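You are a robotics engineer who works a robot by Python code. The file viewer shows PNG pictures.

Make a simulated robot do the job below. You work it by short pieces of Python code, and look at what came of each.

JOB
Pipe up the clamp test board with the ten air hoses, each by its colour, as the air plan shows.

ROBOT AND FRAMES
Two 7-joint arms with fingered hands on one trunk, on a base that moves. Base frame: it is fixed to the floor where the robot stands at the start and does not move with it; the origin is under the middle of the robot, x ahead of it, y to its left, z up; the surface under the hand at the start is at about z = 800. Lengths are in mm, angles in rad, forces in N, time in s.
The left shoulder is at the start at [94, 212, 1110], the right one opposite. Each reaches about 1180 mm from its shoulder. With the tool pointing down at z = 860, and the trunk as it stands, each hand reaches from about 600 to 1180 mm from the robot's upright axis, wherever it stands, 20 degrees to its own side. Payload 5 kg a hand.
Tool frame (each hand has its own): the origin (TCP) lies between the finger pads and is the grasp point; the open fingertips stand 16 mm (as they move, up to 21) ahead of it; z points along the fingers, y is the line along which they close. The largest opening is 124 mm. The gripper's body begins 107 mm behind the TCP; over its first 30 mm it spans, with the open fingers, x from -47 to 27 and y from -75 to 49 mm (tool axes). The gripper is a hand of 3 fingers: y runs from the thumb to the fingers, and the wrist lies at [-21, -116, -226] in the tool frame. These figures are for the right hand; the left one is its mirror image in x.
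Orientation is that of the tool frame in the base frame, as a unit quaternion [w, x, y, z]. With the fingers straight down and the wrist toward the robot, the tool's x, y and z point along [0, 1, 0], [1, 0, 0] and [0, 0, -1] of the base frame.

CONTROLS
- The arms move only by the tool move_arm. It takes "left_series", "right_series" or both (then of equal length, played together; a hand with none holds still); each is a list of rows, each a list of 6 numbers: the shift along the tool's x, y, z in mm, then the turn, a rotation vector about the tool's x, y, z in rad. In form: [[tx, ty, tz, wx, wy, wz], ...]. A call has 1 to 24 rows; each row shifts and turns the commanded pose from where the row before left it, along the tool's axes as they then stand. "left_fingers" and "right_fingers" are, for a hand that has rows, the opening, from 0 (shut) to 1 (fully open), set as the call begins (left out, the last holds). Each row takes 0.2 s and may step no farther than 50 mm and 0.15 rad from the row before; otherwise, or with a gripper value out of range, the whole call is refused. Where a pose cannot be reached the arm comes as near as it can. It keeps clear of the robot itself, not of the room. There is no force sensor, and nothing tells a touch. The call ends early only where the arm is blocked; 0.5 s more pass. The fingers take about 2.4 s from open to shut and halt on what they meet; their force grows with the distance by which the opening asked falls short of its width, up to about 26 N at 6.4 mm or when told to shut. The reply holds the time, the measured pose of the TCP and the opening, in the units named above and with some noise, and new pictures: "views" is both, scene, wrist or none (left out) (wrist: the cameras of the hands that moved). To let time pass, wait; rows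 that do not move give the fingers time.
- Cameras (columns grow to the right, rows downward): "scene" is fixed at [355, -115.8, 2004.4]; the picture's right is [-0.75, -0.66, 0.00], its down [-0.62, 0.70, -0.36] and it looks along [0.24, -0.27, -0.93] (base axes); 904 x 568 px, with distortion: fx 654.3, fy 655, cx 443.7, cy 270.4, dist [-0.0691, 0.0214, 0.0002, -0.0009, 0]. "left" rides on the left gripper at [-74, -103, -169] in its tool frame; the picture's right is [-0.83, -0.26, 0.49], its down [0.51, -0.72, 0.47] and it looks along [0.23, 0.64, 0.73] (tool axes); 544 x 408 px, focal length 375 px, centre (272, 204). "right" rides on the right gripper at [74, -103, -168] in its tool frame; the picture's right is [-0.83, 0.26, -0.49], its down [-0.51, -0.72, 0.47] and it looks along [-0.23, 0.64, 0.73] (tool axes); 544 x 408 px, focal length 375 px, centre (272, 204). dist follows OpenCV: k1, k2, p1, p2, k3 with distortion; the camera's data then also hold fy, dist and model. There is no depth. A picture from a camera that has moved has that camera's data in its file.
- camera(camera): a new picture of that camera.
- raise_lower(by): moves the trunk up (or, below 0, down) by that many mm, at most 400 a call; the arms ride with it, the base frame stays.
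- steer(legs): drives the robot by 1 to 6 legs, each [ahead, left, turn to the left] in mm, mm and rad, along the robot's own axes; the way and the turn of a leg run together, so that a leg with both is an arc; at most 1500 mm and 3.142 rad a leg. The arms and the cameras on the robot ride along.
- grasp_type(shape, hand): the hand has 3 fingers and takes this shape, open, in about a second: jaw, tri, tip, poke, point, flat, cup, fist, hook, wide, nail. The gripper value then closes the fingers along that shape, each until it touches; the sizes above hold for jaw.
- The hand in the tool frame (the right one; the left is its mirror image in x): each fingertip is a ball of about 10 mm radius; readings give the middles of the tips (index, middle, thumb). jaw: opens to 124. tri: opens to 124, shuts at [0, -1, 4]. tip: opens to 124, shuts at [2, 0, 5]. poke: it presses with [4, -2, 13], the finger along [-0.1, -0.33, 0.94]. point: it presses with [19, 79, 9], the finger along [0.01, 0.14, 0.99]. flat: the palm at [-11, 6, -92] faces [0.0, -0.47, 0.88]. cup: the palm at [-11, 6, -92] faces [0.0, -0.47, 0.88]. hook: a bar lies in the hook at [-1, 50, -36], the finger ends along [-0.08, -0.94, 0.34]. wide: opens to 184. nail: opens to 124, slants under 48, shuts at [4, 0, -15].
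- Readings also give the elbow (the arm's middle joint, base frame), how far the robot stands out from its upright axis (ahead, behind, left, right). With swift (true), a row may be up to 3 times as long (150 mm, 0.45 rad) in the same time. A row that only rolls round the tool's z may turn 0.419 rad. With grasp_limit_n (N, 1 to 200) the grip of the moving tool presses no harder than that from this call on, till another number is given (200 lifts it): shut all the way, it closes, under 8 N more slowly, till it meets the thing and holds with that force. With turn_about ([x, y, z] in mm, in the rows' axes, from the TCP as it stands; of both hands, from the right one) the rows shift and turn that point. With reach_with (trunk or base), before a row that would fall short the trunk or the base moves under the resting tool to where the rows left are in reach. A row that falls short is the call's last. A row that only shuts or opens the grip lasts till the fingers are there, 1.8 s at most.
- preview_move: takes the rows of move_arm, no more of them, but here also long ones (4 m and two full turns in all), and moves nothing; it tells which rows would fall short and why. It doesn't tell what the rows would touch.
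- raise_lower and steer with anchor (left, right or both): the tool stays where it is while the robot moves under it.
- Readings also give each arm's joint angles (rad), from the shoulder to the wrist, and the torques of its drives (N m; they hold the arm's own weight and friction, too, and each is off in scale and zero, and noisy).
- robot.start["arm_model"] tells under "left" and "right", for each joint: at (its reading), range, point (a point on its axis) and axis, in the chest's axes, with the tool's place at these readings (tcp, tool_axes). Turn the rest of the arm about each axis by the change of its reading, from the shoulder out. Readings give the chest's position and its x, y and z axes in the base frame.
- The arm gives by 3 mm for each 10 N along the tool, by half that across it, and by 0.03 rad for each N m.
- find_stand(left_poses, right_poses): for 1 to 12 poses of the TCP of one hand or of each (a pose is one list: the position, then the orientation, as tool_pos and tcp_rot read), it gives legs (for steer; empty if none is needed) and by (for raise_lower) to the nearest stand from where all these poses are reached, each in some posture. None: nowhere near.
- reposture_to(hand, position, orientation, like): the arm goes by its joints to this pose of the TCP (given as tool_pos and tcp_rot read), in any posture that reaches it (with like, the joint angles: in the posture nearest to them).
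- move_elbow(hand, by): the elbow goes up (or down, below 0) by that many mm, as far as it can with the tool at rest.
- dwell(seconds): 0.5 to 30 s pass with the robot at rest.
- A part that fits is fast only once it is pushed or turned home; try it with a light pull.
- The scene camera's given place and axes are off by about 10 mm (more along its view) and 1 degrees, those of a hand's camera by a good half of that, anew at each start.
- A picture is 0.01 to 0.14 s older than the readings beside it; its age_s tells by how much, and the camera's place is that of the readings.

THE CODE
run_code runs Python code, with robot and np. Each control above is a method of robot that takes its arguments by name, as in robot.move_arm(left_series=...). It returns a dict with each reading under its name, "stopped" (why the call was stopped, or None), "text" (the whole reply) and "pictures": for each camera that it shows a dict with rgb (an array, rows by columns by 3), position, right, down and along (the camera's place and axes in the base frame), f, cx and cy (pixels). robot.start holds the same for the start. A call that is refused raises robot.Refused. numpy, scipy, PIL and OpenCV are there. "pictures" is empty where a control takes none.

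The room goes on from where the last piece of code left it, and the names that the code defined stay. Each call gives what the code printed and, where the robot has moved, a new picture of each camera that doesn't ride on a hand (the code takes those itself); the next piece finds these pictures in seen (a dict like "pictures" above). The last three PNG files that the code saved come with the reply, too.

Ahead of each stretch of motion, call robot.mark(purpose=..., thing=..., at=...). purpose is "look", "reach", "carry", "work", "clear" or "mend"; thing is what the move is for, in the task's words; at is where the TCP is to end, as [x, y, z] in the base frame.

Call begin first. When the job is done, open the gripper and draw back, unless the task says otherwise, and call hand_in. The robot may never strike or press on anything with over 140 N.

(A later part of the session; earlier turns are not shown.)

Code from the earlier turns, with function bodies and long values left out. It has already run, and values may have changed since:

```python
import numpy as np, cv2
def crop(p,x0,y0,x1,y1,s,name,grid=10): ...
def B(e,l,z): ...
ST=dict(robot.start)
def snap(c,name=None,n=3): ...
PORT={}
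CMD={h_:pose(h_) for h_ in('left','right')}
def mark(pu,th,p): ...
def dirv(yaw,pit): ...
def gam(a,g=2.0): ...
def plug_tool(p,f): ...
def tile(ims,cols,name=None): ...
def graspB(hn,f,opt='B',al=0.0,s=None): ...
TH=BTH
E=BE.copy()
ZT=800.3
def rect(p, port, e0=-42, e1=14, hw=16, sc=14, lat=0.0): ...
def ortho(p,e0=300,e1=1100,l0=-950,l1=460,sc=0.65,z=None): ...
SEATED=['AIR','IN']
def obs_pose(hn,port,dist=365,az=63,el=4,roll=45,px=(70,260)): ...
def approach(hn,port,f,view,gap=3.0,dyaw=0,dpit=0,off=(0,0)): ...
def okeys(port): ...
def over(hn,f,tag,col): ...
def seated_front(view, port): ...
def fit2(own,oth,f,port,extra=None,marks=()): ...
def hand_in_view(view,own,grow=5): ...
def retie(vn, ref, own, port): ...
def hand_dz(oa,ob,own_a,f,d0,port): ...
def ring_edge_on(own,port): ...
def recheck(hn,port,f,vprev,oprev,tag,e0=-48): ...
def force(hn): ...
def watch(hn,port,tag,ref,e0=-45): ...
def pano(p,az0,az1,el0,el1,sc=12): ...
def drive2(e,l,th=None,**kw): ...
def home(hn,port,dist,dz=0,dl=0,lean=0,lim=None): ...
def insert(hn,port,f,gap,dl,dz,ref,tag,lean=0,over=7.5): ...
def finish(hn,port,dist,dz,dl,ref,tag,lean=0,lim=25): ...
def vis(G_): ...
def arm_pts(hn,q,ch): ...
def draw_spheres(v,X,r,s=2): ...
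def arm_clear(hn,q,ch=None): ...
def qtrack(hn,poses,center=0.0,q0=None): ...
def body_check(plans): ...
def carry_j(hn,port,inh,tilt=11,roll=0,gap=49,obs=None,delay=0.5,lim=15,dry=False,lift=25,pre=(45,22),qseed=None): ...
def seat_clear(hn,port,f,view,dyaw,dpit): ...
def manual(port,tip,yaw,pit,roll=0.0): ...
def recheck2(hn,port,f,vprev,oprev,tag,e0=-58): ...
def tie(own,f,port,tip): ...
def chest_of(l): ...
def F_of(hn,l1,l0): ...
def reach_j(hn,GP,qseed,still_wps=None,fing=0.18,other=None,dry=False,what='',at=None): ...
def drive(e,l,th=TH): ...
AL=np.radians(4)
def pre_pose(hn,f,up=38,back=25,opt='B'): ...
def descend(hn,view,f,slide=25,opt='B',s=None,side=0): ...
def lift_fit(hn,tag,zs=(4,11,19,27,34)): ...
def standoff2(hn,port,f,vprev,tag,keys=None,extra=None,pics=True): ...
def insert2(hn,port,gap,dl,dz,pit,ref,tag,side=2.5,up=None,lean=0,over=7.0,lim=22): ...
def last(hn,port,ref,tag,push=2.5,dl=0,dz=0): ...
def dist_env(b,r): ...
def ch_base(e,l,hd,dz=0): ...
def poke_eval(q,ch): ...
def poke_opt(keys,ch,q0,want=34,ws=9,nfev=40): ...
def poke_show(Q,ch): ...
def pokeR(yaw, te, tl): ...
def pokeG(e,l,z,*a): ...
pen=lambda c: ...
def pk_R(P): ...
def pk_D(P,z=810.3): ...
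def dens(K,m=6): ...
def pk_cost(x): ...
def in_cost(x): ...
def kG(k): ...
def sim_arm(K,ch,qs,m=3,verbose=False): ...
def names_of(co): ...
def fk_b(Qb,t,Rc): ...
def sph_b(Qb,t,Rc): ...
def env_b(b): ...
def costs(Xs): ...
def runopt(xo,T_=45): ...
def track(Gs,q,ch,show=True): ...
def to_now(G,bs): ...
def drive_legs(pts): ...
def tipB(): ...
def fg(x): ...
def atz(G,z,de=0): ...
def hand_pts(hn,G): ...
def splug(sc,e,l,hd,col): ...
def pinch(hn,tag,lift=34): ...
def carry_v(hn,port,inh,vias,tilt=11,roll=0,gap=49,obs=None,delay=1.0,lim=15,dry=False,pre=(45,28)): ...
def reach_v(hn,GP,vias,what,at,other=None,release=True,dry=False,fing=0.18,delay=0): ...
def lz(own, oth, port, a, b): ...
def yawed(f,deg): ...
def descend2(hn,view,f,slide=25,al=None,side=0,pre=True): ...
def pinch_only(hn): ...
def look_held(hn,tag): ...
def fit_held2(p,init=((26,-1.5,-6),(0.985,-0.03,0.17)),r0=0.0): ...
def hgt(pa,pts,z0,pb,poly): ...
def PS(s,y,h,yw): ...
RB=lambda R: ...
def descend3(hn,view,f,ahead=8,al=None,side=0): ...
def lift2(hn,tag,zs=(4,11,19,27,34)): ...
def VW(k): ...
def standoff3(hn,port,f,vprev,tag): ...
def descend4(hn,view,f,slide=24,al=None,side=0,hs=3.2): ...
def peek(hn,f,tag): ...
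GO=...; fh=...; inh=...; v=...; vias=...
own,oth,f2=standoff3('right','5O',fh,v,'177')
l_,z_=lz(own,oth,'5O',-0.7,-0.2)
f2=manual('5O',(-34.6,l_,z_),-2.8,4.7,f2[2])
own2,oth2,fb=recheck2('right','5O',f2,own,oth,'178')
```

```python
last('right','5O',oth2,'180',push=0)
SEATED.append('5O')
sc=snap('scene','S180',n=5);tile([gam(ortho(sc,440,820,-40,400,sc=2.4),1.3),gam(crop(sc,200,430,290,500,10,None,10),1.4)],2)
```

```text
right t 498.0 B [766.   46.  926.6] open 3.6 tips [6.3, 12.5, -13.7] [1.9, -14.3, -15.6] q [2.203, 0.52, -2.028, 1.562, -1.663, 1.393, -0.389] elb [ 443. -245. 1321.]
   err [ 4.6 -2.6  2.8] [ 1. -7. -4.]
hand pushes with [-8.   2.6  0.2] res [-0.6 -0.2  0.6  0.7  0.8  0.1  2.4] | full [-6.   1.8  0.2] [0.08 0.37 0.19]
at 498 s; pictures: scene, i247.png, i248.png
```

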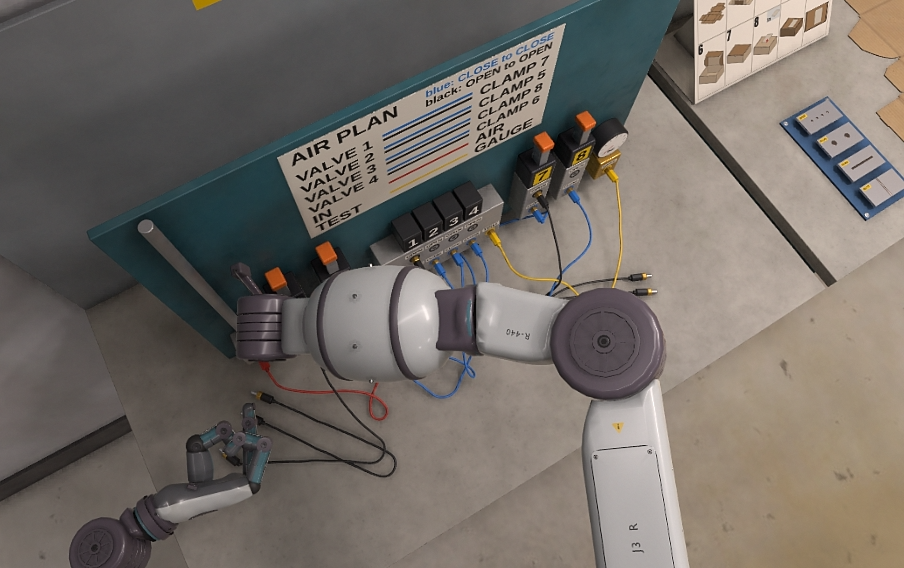

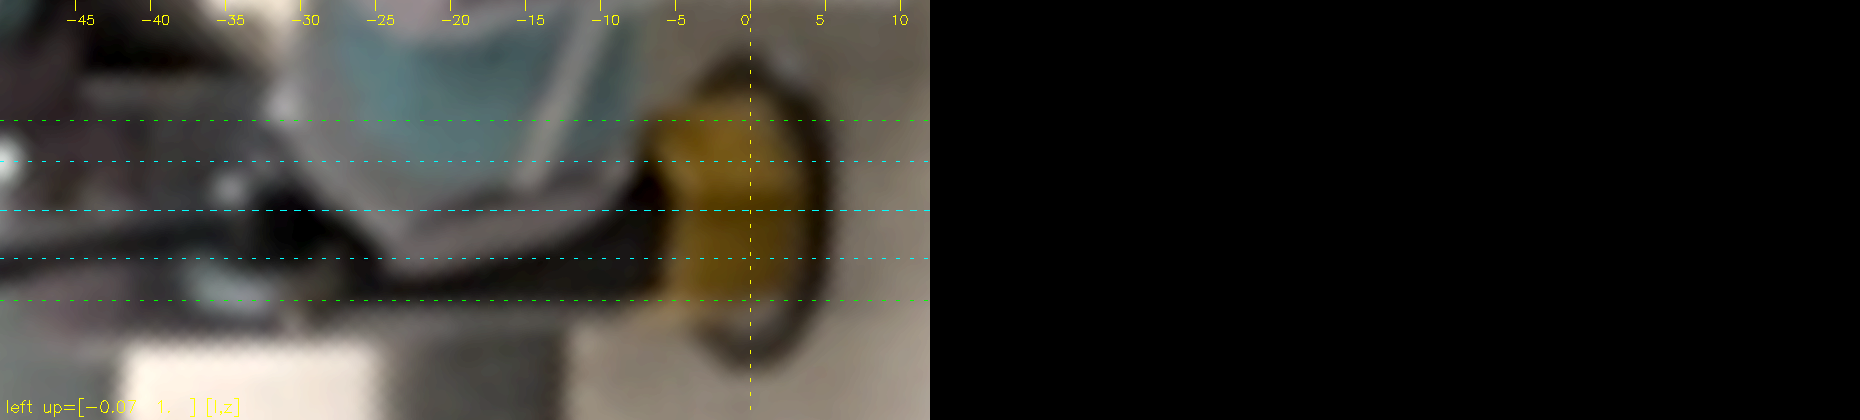

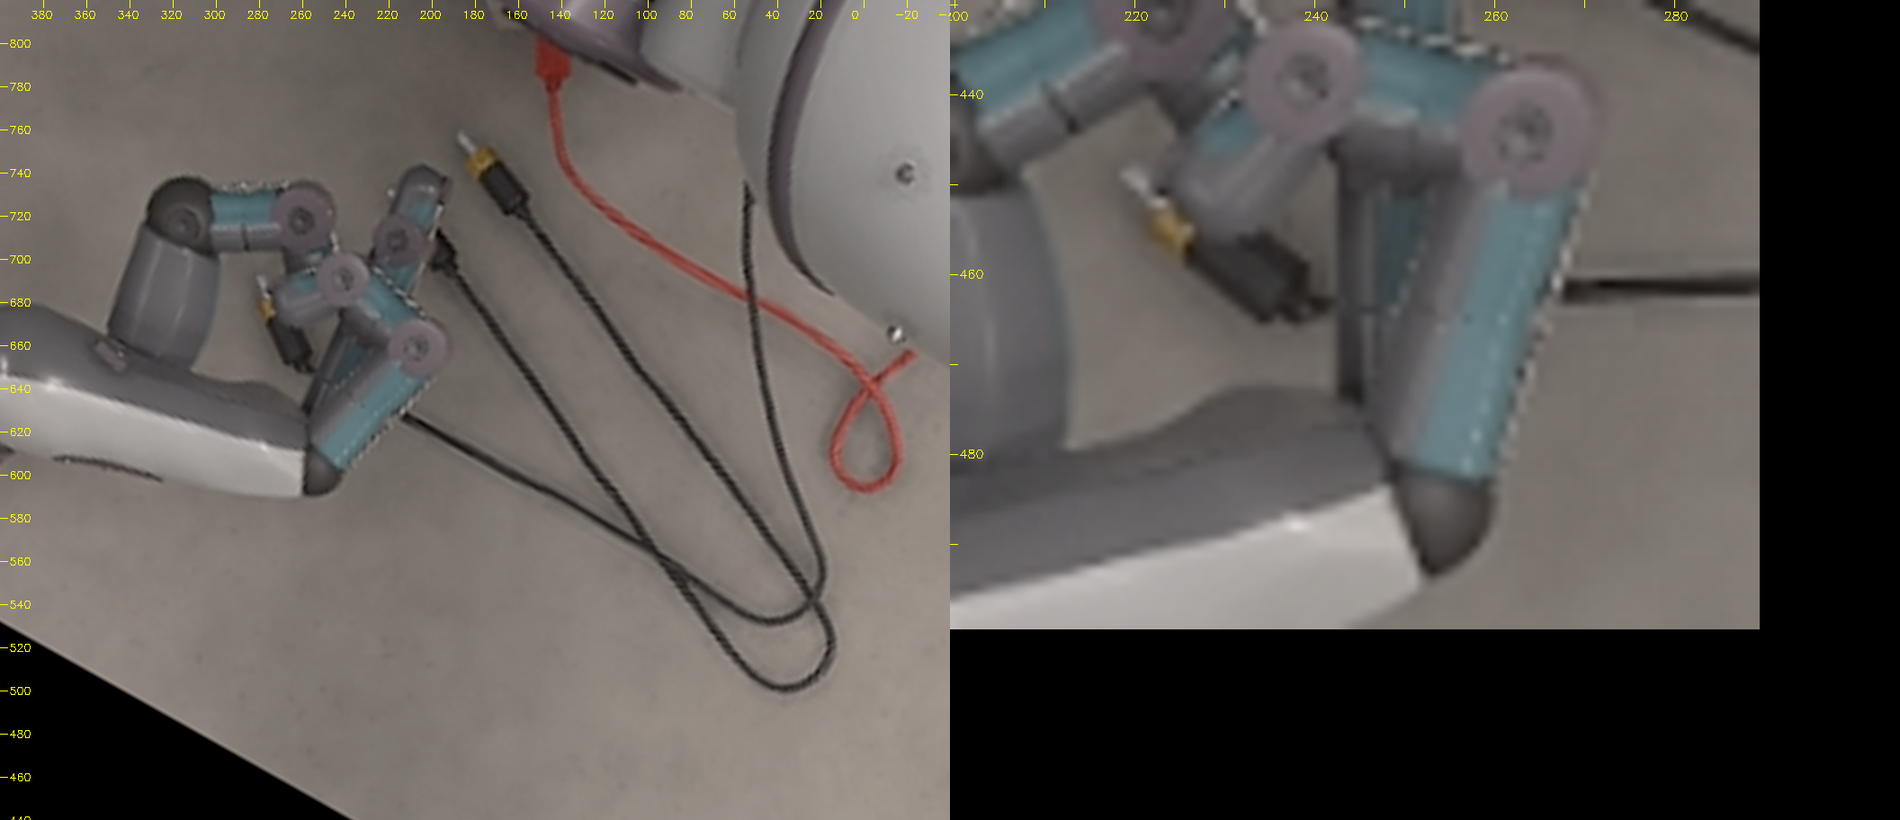

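```python
fD=(B(680,274,ZT+6.1),dirv(TH+np.radians(22),0),0.0)
GP=pre_pose('right',fD,up=42,back=6);Gg=graspB('right',fD,'B',al=AL)
GW=(B(600,555,1035),CMD['left'][1]);vias=[(660,150,950,0.5),(645,245,895,0.9)]
ok=reach_v('right',GP,vias,'black hose plug',Gg[0],other=GW,dry=True)
if ok:
    reach_v('right',GP,vias,'black hose plug',Gg[0],other=GW)
    v,fa=over('right',fD,'181','black')
```

```text
right: n 14 board 7@0 table 40@13 | left: n 11 board 141@0 table 141@10 | hands 113@0 | every row is in reach
right arm: board 41@1 table 199 | left arm: board 303@0 table 180 | arms apart 109@0
   0 [ 2.2   0.52 -2.03  1.56 -1.66  1.39 -0.39] err 0.0 mg 0.54 elb [ 444. -243. 1319.] wr [ 707.   80. 1170.]
   13 [ 2.12  0.02 -2.14  1.55 -1.78  1.58 -0.38] err 0.0 mg 0.42 elb [ 496.  -16. 1288.] wr [ 573.  355. 1058.]
right: n 14 board 7@0 table 40@13 | left: n 11 board 141@0 table 141@10 | hands 113@0 | every row is in reach
right arm: board 41@1 table 199 | left arm: board 303@0 table 180 | arms apart 109@0
   0 [ 2.2   0.52 -2.03  1.56 -1.66  1.39 -0.39] err 0.0 mg 0.54 elb [ 444. -243. 1319.] wr [ 707.   80. 1170.]
   13 [ 2.12  0.02 -2.14  1.55 -1.78  1.58 -0.38] err 0.0 mg 0.42 elb [ 496.  -16. 1288.] wr [ 573.  355. 1058.]
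right t 501.4 B [651.3 262.3 835.8] open 23.1 tips [5.5, 21.7, -13.8] [2.0, -21.7, -16.2] q [2.101, 0.038, -2.107, 1.55, -1.801, 1.602, -0.382] elb [ 498.  -23. 1278.]
   err [0.2 0.5 0.8] [ 4.  1. -4.]
left t 501.4 B [ 600.5  553.1 1037. ] open 0.0 tips [-5.1, 0.7, 4.0] [-8.2, -3.9, -49.7] q [1.211, 1.421, -1.105, 1.667, -0.028, 1.189, -0.609] elb [ 103.  857. 1194.]
   err [ 0.5 -1.9  2. ] [-0.  1.  2.]
fit c [680.8 272.4 806.4] yaw/pitch/roll [25.4  0.6 -2.8]  sd [0.1 0.1 0.2 0.4 0.5 1.1] rms 0.93
at 501 s; pictures: scene, i249.png
```

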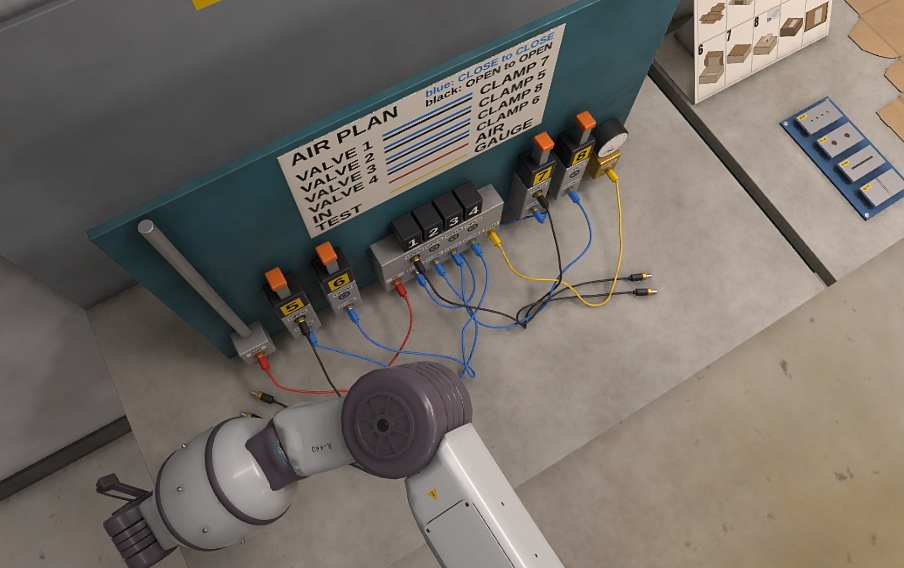

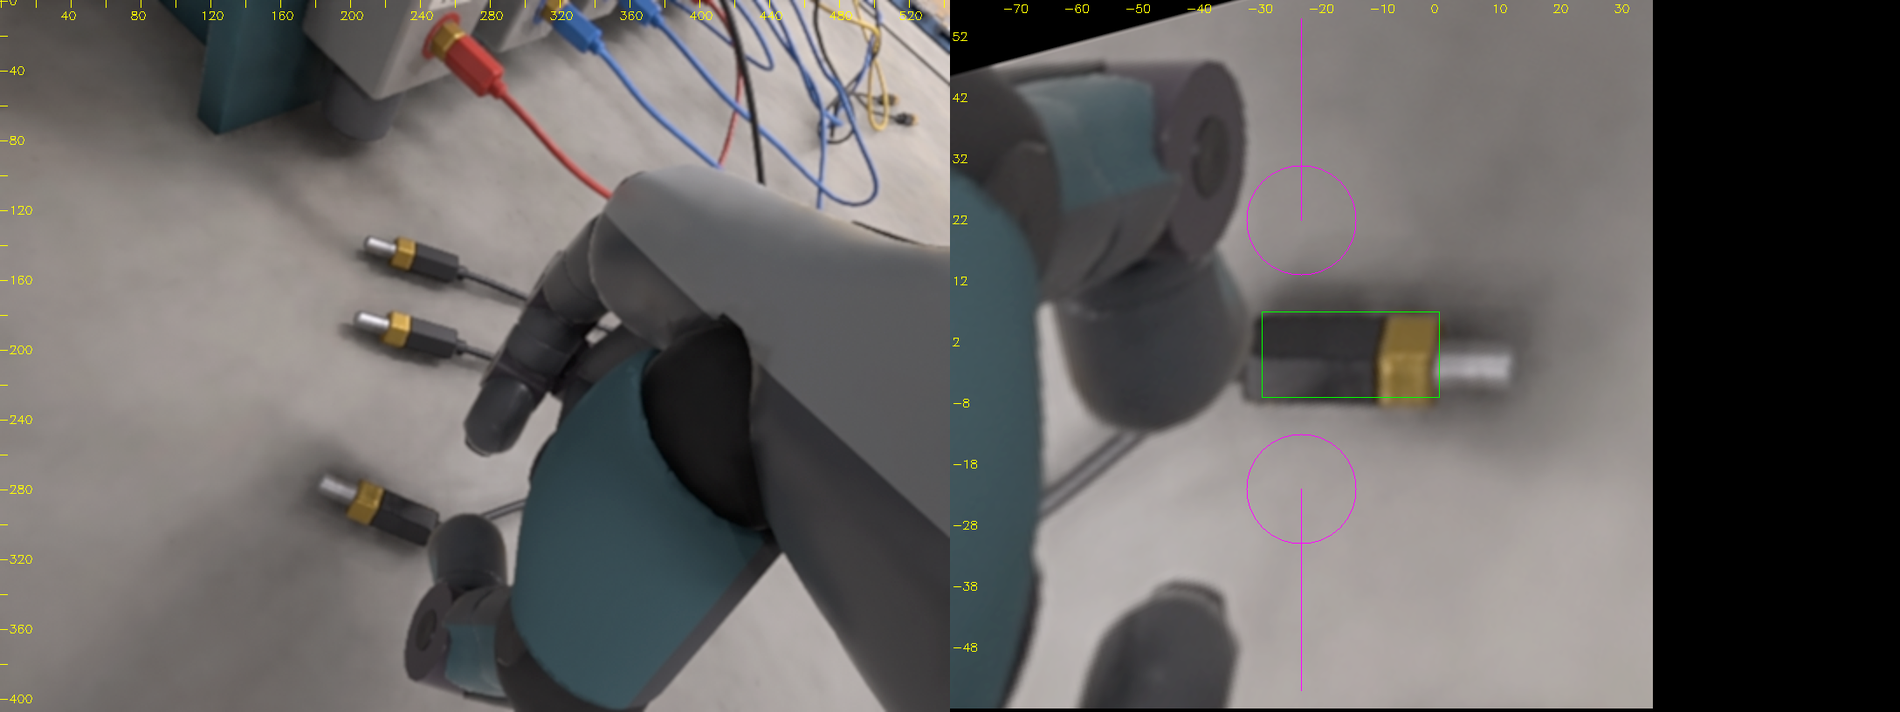

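```python
if descend('right',v,fa,slide=0):
    if pinch_only('right'):
        mark('carry','black hose plug to VALVE 2 OPEN',PORT['2O']-E*20);v,fh=lift2('right','182');inh=plug_tool(v,fh)
        GO=obs_pose('left','2O',el=13);vias=[(560,170,910,0.25),(510,-30,970,0.6),(590,-195,1000,0.95)]
        r=carry_v('right','2O',inh,vias,tilt=12,roll=-17,obs=GO,delay=4,dry=True)
    else: v,fh=look_held('right','182')
```

```text
right t 502.6 B [658.7 260.6 794.6] open 23.6 tips [4.9, 22.1, -15.1] [2.0, -21.7, -16.2] q [2.009, 0.049, -2.093, 1.51, -1.925, 1.595, -0.445] elb [ 496.  -22. 1237.]
   err [ 1.2 -0.8  1.4] [-4.  0.  1.]
  down z 794.8 dz -0.24
right t 504.3 B [658.9 260.2 794.5] open 8.5 tips [6.2, 12.6, -13.7] [3.5, -18.1, -17.3] q [2.009, 0.049, -2.093, 1.511, -1.927, 1.593, -0.443] elb [ 495.  -28. 1238.]
   err [ 1.4 -1.1  1.3] [-4.  0.  1.]
  tips apart 30.7
right t 505.7 B [658.9 261.4 827.4] open 4.6 tips [6.1, 11.3, -14.8] [3.5, -15.8, -16.7] q [2.051, 0.065, -2.065, 1.55, -1.899, 1.623, -0.45] elb [ 497.  -33. 1258.]
   err [1.4 0.  0.2] [-4.  0.  1.]
fit c [679.2 273.6 835.9] yaw/pitch/roll [26.9 -4.6 -3.2]  sd [0.1 0.3 0.5 0.4 0.6 1. ] rms 0.87
  tool: c [24.5 -2.5 -6.6] d [ 0.99 -0.02  0.15] | index [-13.4   5.4 -19.7] thumb [ 13.8   6.8 -21.9]
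plug pitch 3.5 | seated board 10.2(#2,box1) table 124(#0) (np.float64(7.7), '1O', 11) cam e 801.1
right: n 19 board 59@18 table 48@0 | left: n 24 board 110@23 table 141@0 | hands 46@23 | every row is in reach
right arm: board 117@21 table 208 | left arm: board 158@23 table 180 | arms apart 42@23
[203.3, 190.0, 173.0, 150.4, 119.6, 85.9, 57.7, 35.9]
   0 [ 2.08  0.11 -2.06  1.65 -1.89  1.64 -0.4 ] err 0.0 mg 0.37 elb [ 495.  -57. 1270.] wr [ 556.  332. 1067.]
   18 [ 2.25  0.97 -2.09  1.72 -1.87  1.35 -0.67] err 0.0 mg 0.47 elb [ 306. -411. 1309.] wr [ 651. -173. 1164.]
at 506 s; pictures: scene, i250.png
```

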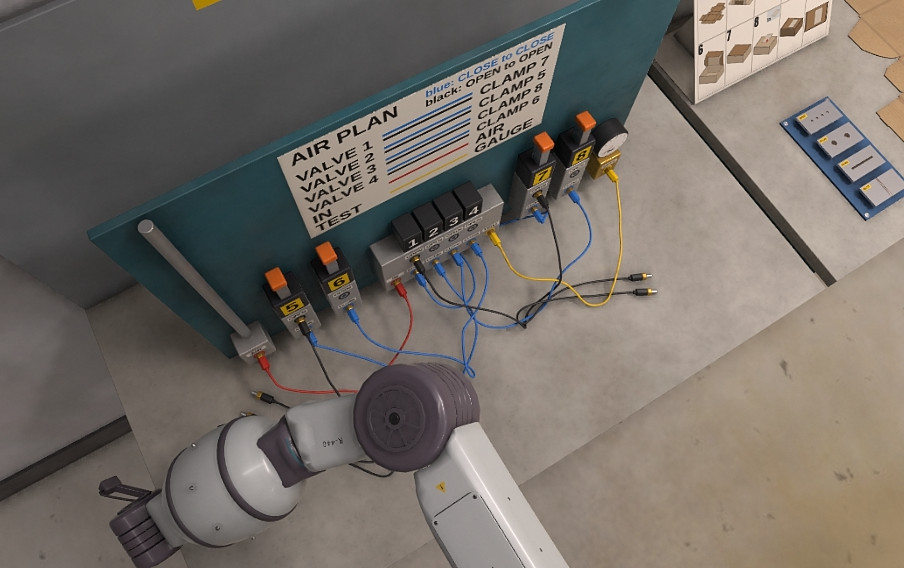

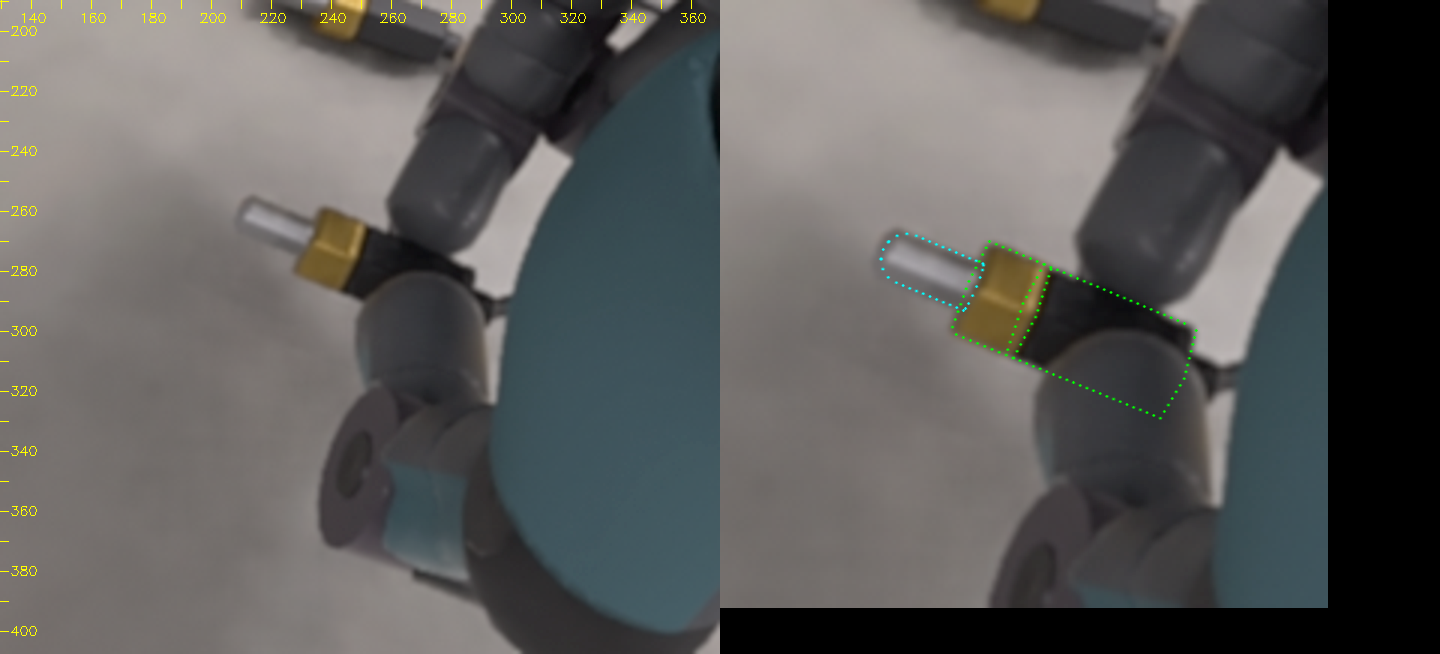

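```python
r=carry_v('right','2O',inh,vias,tilt=12,roll=-18,obs=GO,delay=2)
own,oth,f2=standoff3('right','2O',fh,v,'183')
```

```text
plug pitch 3.5 | seated board 10.1(#2,box1) table 124(#0) (np.float64(8.3), '1O', 11) cam e 801.1
right: n 19 board 59@18 table 48@0 | left: n 22 board 110@21 table 141@0 | hands 49@21 | every row is in reach
right arm: board 117@21 table 208 | left arm: board 158@21 table 180 | arms apart 45@21
[202.9, 189.8, 172.9, 150.3, 119.7, 86.0, 57.8, 36.2]
   0 [ 2.08  0.11 -2.06  1.65 -1.89  1.64 -0.4 ] err 0.0 mg 0.37 elb [ 495.  -57. 1270.] wr [ 556.  332. 1067.]
   18 [ 2.25  0.98 -2.09  1.71 -1.86  1.34 -0.68] err 0.0 mg 0.48 elb [ 304. -413. 1308.] wr [ 651. -177. 1165.]
right t 510.7 B [ 716.4 -220.1  923.4] open 4.1 tips [6.1, 11.3, -14.8] [3.3, -14.7, -15.6] q [2.213, 0.983, -2.056, 1.71, -1.878, 1.351, -0.679] elb [ 307. -411. 1305.]
   err [-1.1  0.4  0.4] [-1. -2. -3.]
left t 510.7 B [ 667.8 -112.5 1062.2] open 0.0 tips [-5.1, 0.7, 4.0] [-8.2, -3.9, -49.7] q [1.848, 0.403, -1.684, 1.754, -0.503, 0.051, 0.086] elb [ 463.  545. 1186.]
   err [ 2.5 -2.7  1.8] [-4.  3. -0.]
R183 2O [-1.6 -0.3] 0.34; 3O [-1.3 -0.9] 0.32; 4O [-1.1 -1. ] 0.31
R183 ['2O', '3O', '4O'] dv [-0.4 -0.3 -0.9  0.6  0.7 -0.6] res 0.14
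L183 2O [-1.8  0.4] 0.23; 3O [-0.6 -0.4] 0.37
L183 ['2O', '3O'] dv [ 0.2  0.4 -0.6  0.1  0.6  1. ] res 0.5
fit c [ 739.6 -222.3  933.5] yaw/pitch/roll [-1.4  1.8 13.6]  sd [0.1 0.1 0.2 0.2 0.3 0.8] rms 1.11
  tip rel. port [-36.8  -0.8  -1.6] r0 14.0
  tool: c [24.8 -1.6 -4.7] d [0.99 0.01 0.17] | index [-14.5   2.5 -20.1] thumb [ 10.2  10.8 -23.1]
at 511 s; pictures: scene, i251.png, i252.png, i253.png
```

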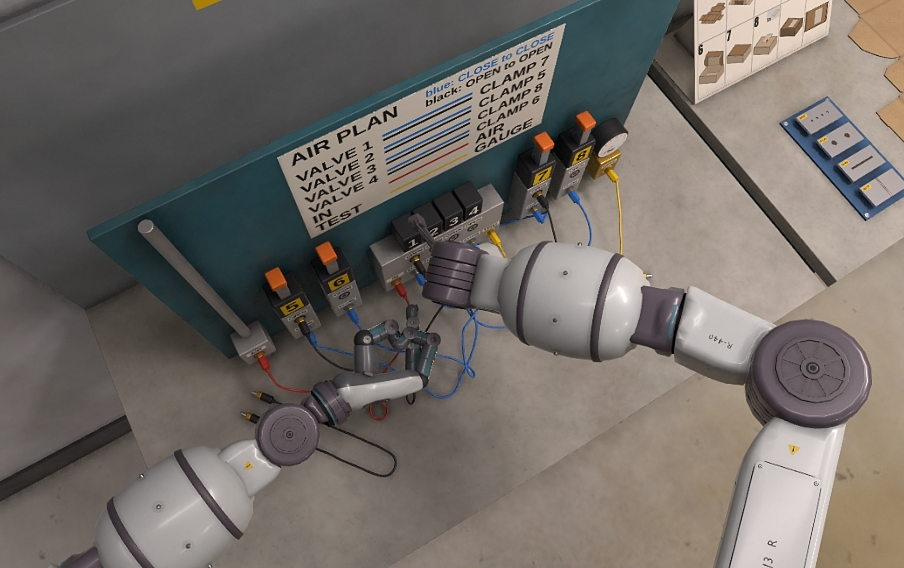

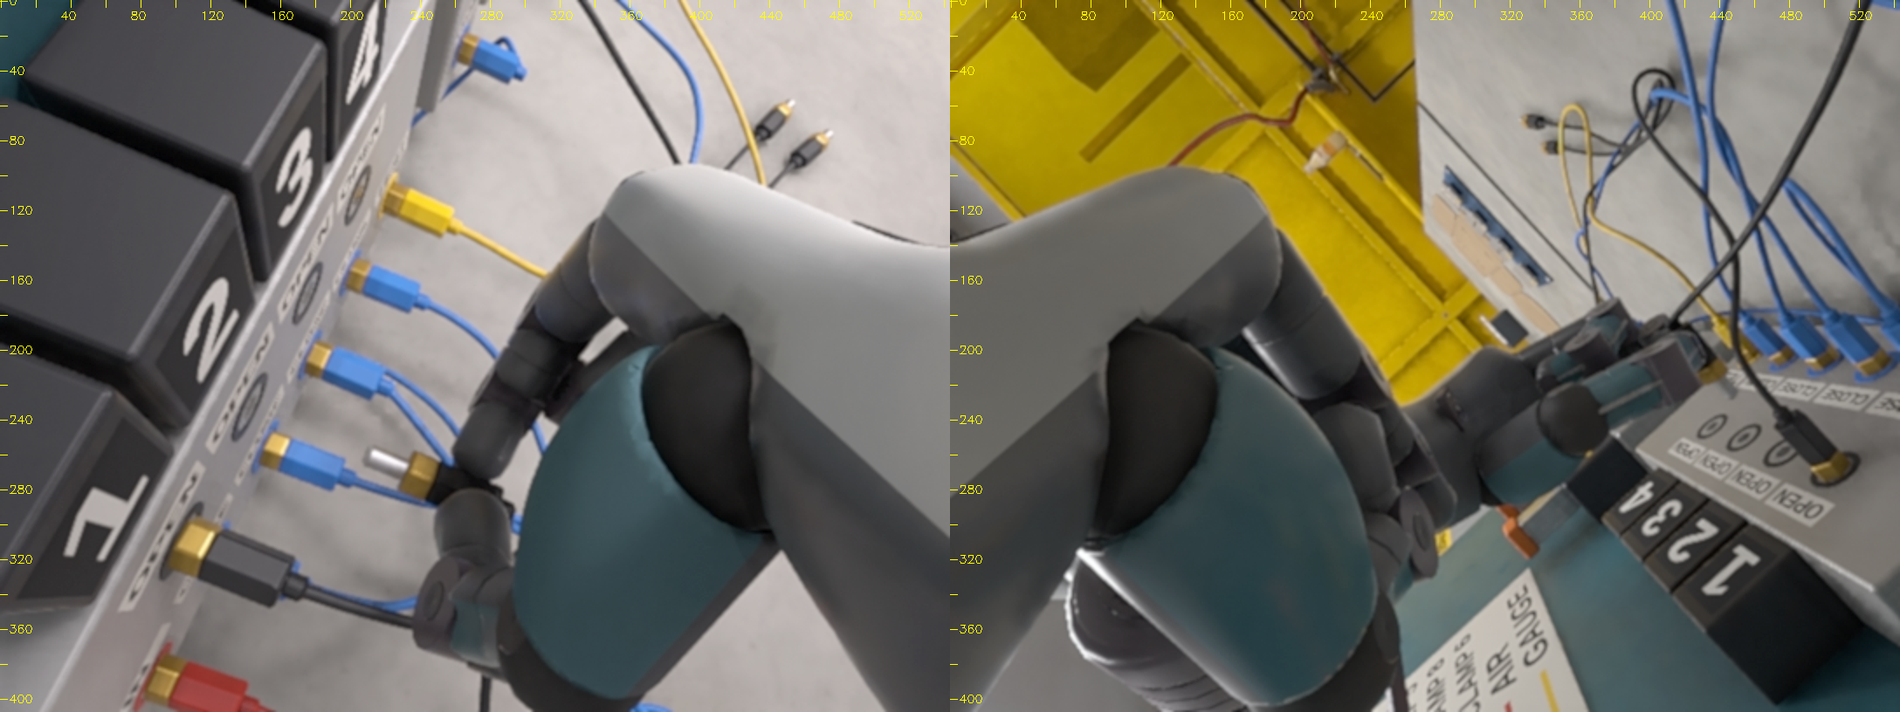

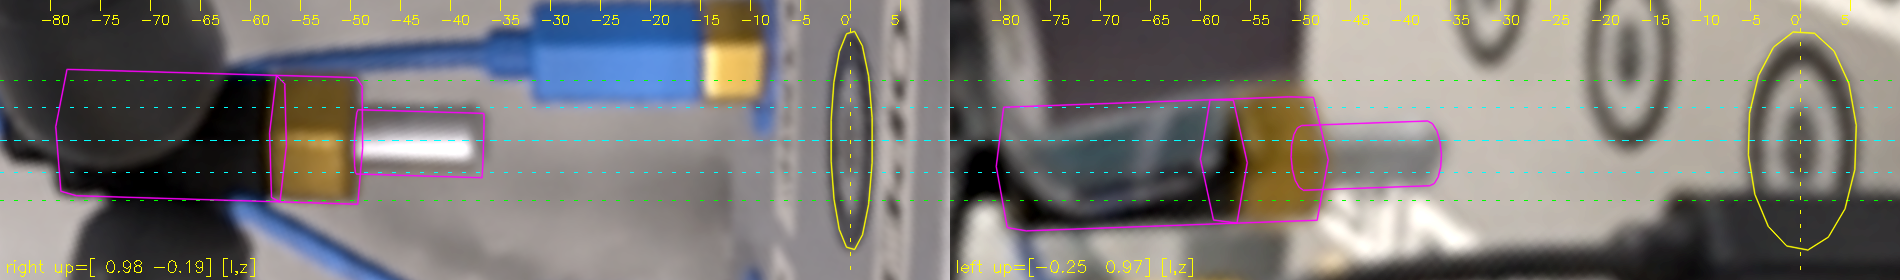

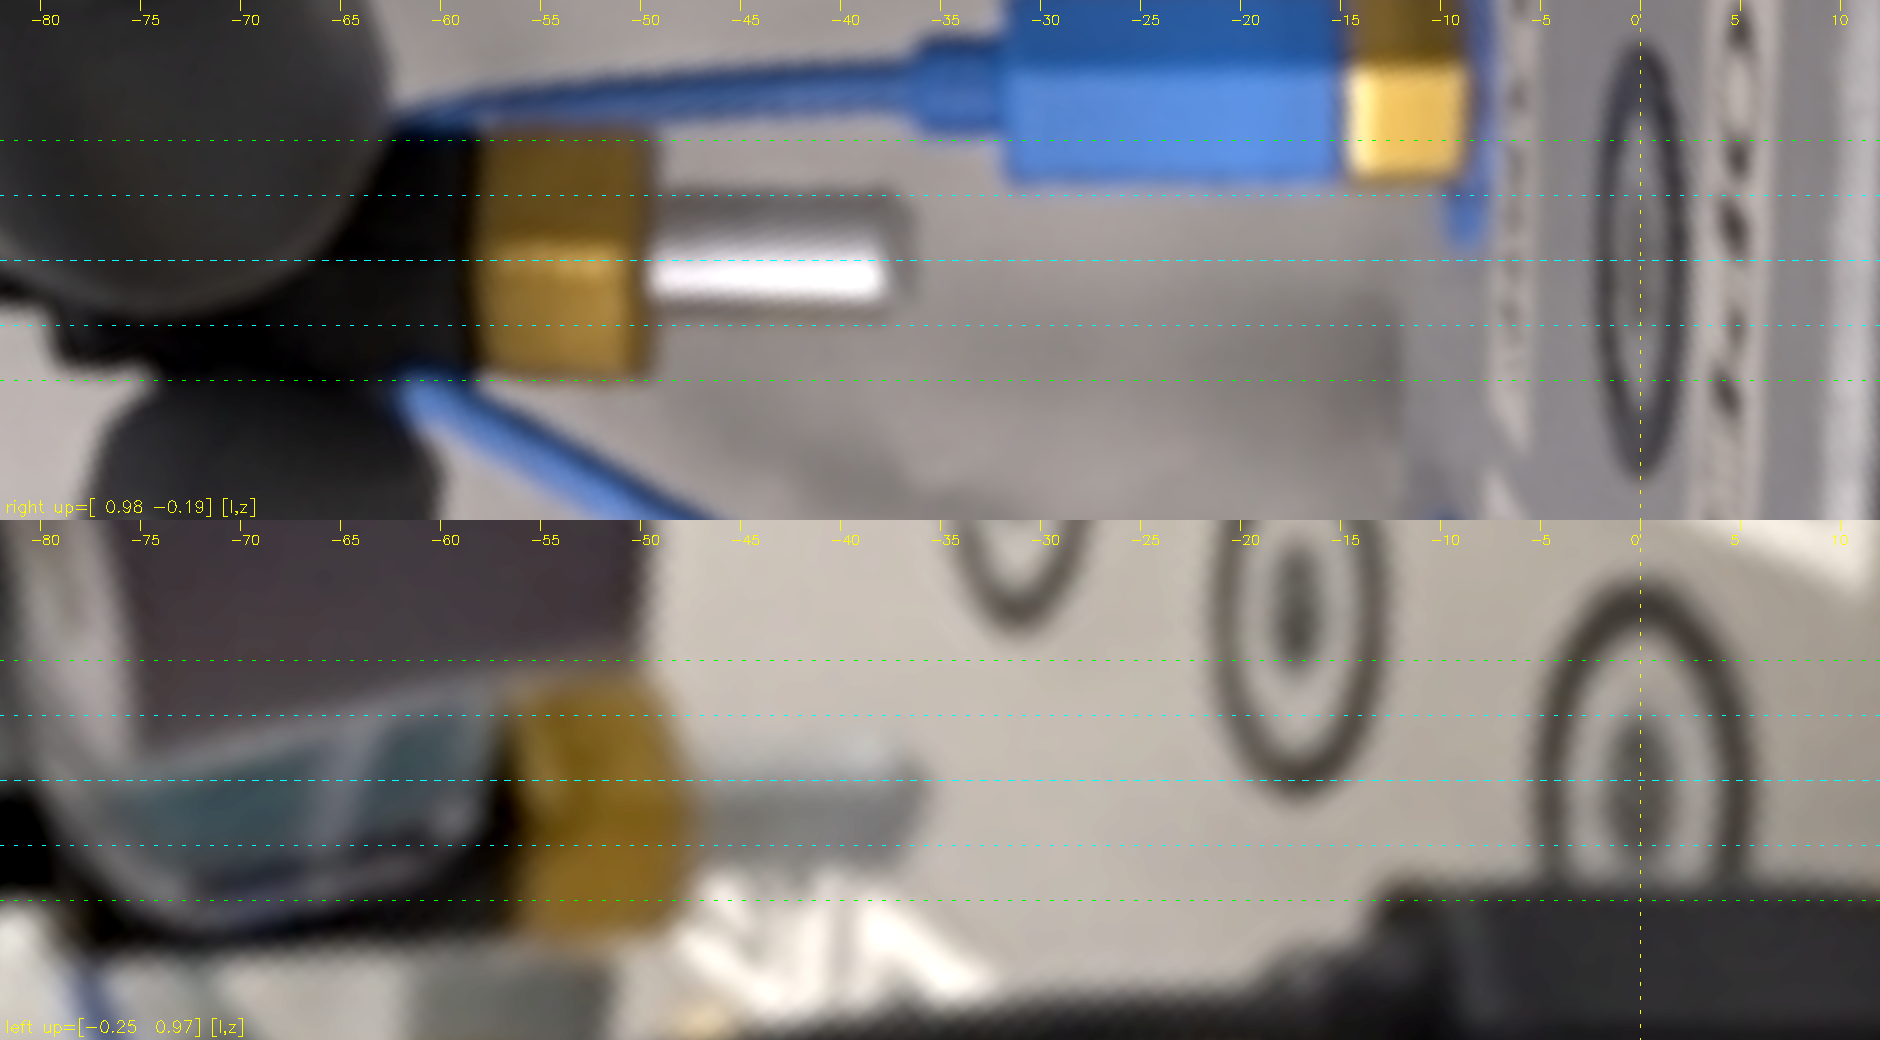

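```python
l_,z_=lz(own,oth,'2O',0.4,-0.3)
f2=manual('2O',(-36.4,l_,z_),-0.4,2.0,f2[2])
seat_clear('right','2O',f2,own,-1.0,0.5)
approach('right','2O',f2,own,gap=6.0,dyaw=-1.0,dpit=0.5,off=(0,-0.5))
own2,oth2,fb=recheck2('right','2O',f2,own,oth,'184');oth2['mate']=own2
```

```text
l,z [ 0.37 -0.21]
seated: board 11.8(#10,box1) table 124(#0) (np.float64(8.2), '1O', 11) cam e 799.0
right t 512.0 B [ 749.2 -220.6  922.3] open 3.9 tips [6.1, 11.3, -14.8] [3.3, -14.7, -15.6] q [2.189, 0.935, -2.035, 1.62, -1.861, 1.333, -0.702] elb [ 320. -402. 1302.]
   err [ 1.3 -0.2 -0.1] [ 2. -3. -1.]
  by readings [-4.6  0.2 -3.1]
  watcher shift [-0.36  0.19] 1760 hand de,dz [2.61 2.28] corr 0.7
  ring edge-on e,y,contrast [0.2  1.2  0.53]
at 512 s; pictures: scene, i254.png
```

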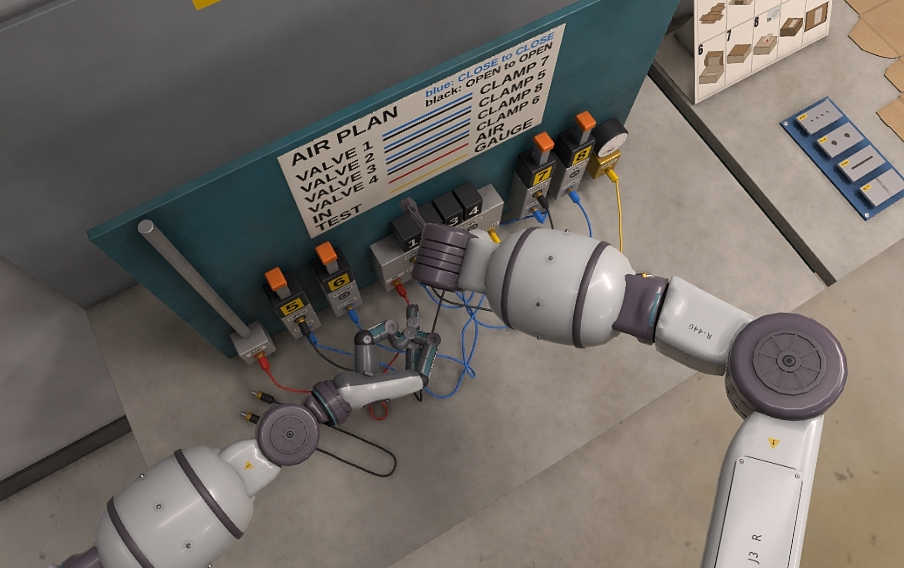

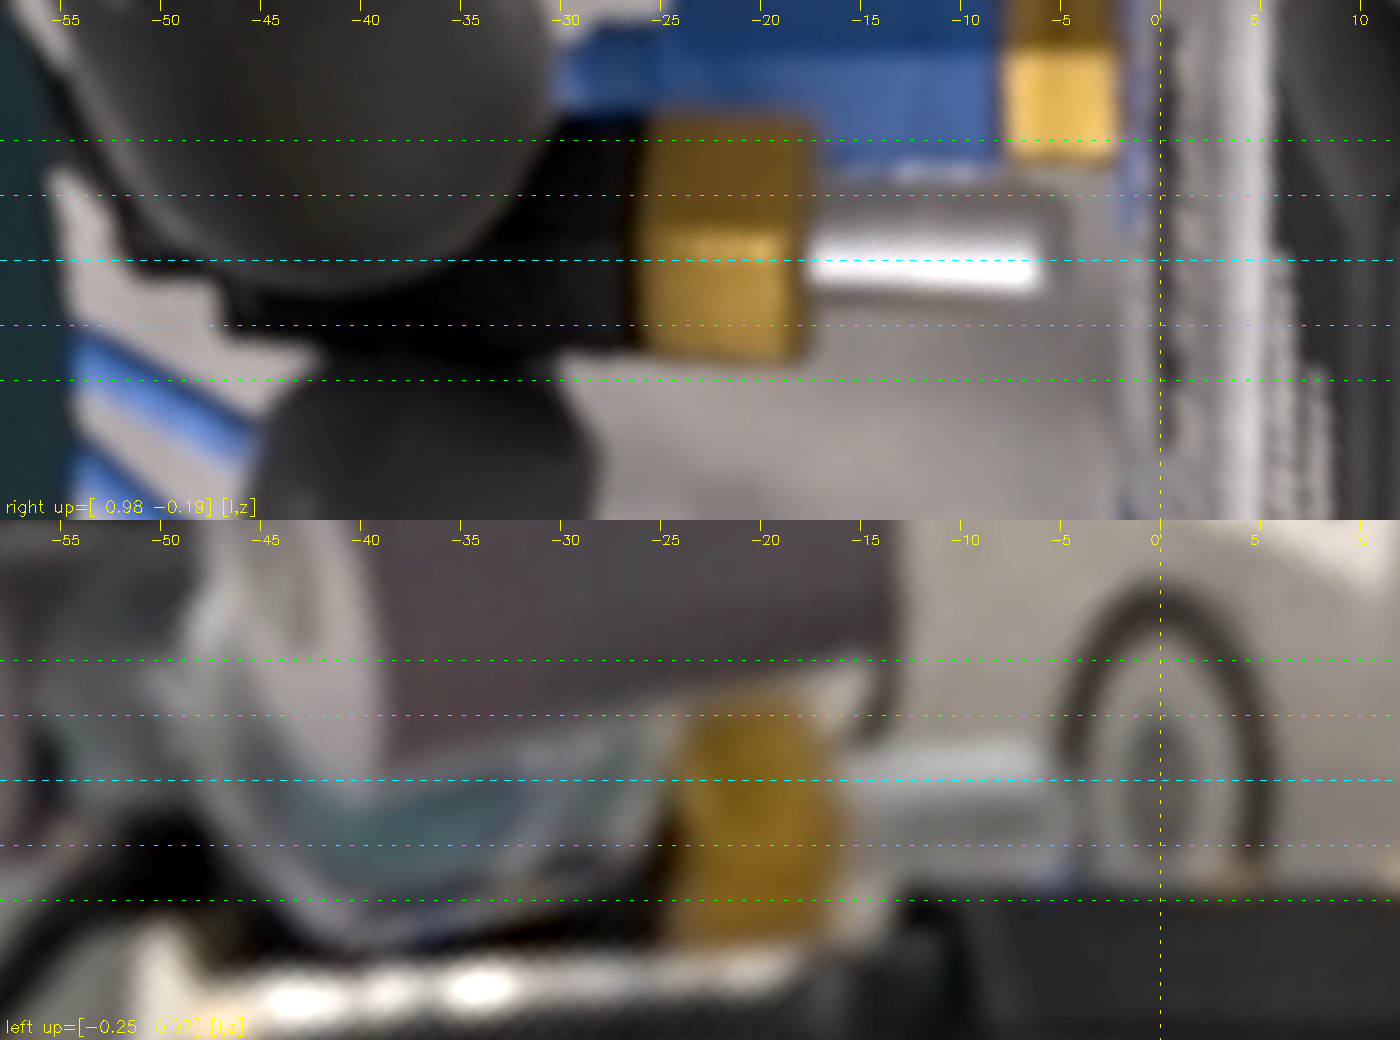

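```python
insert2('right','2O',4.7,0.4,0.6,2.6,oth2,'185',side=1.5,over=9.0)
```

```text
right t 513.2 B [ 756.8 -219.9  923.1] open 3.3 tips [6.1, 11.3, -14.8] [3.3, -14.7, -15.6] q [2.183, 0.92, -2.03, 1.592, -1.855, 1.33, -0.714] elb [ 327. -394. 1298.]
   err [-1.4 -0.5 -0.1] [ 3. -5. -2.]
hand pushes with [ 4.  -1.7 -0.6] res [ 0.5 -0.3 -0.9  1.5 -0.5  0.2  0.7] | full [ 8.5 -3.  -0.7] [ 0.45  1.13 -0.07]
right t 514.6 B [ 768.8 -222.   924.2] open 2.4 tips [8.0, 10.3, -14.0] [-2.3, -14.3, -17.4] q [2.171, 0.894, -2.019, 1.545, -1.843, 1.33, -0.733] elb [ 336. -385. 1300.]
   err [-6.5 -3.5  0.1] [ 5. -2. -5.]
hand pushes with [18.   2.4  1.6] res [-0.6 -0.5  0.3  1.1 -1.   0.4 -0.1] | full [20.   0.6  2. ] [0.69 0.59 0.03]
  camera e 802.0
at 515 s; pictures: scene, i255.png
```

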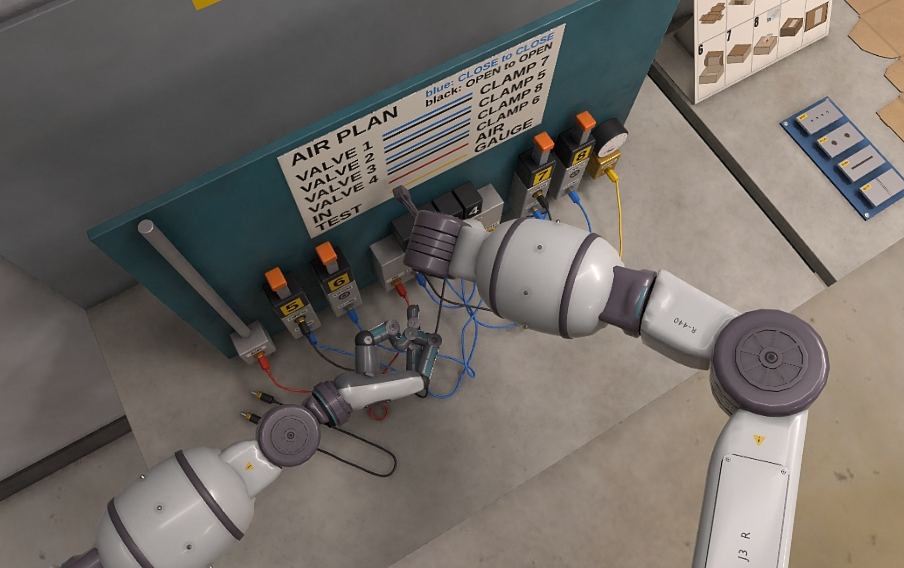

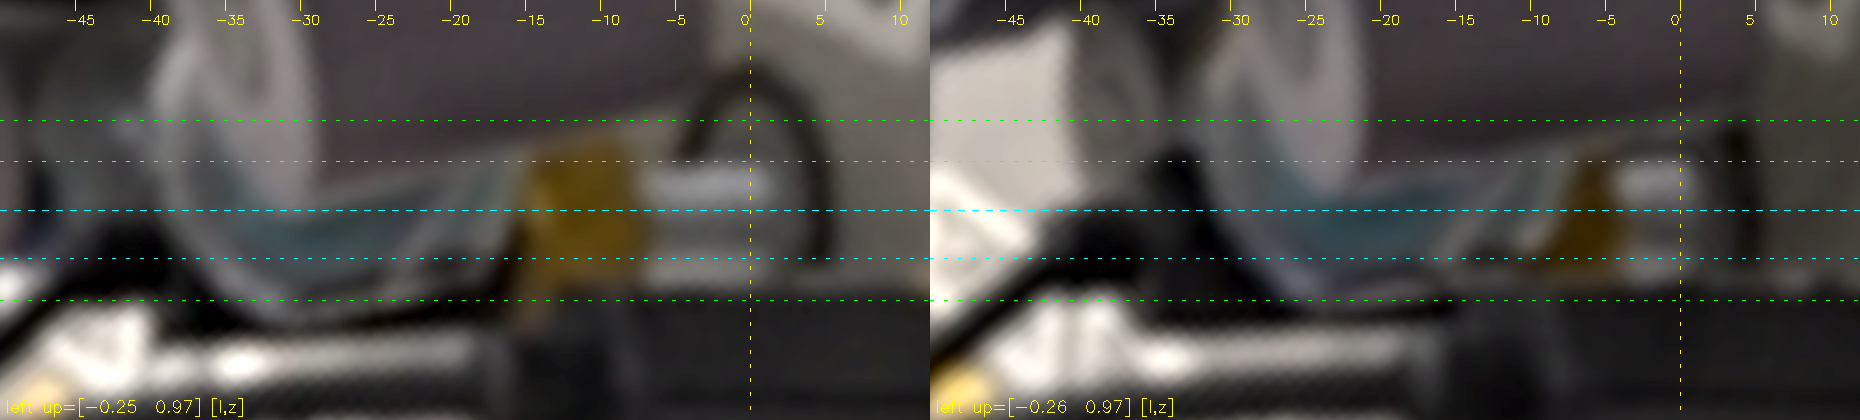

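```python
o3=snap('right','R186',n=5);o3['dv']=own2['dv'].copy()
tile([rect(o3,'2O',-58,12,13,20),gam(crop(o3,130,170,370,408,3,None,10),1.4)],1)
print(np.round(ST['right_fingertips'],1),force('right'))
```

```text
[[  8.   10.3 -14. ]
 [-13.4  -2.8 -71.1]
 [ -2.3 -14.3 -17.4]] [18.02  2.43  1.63]
at 515 s; pictures: i256.png
```

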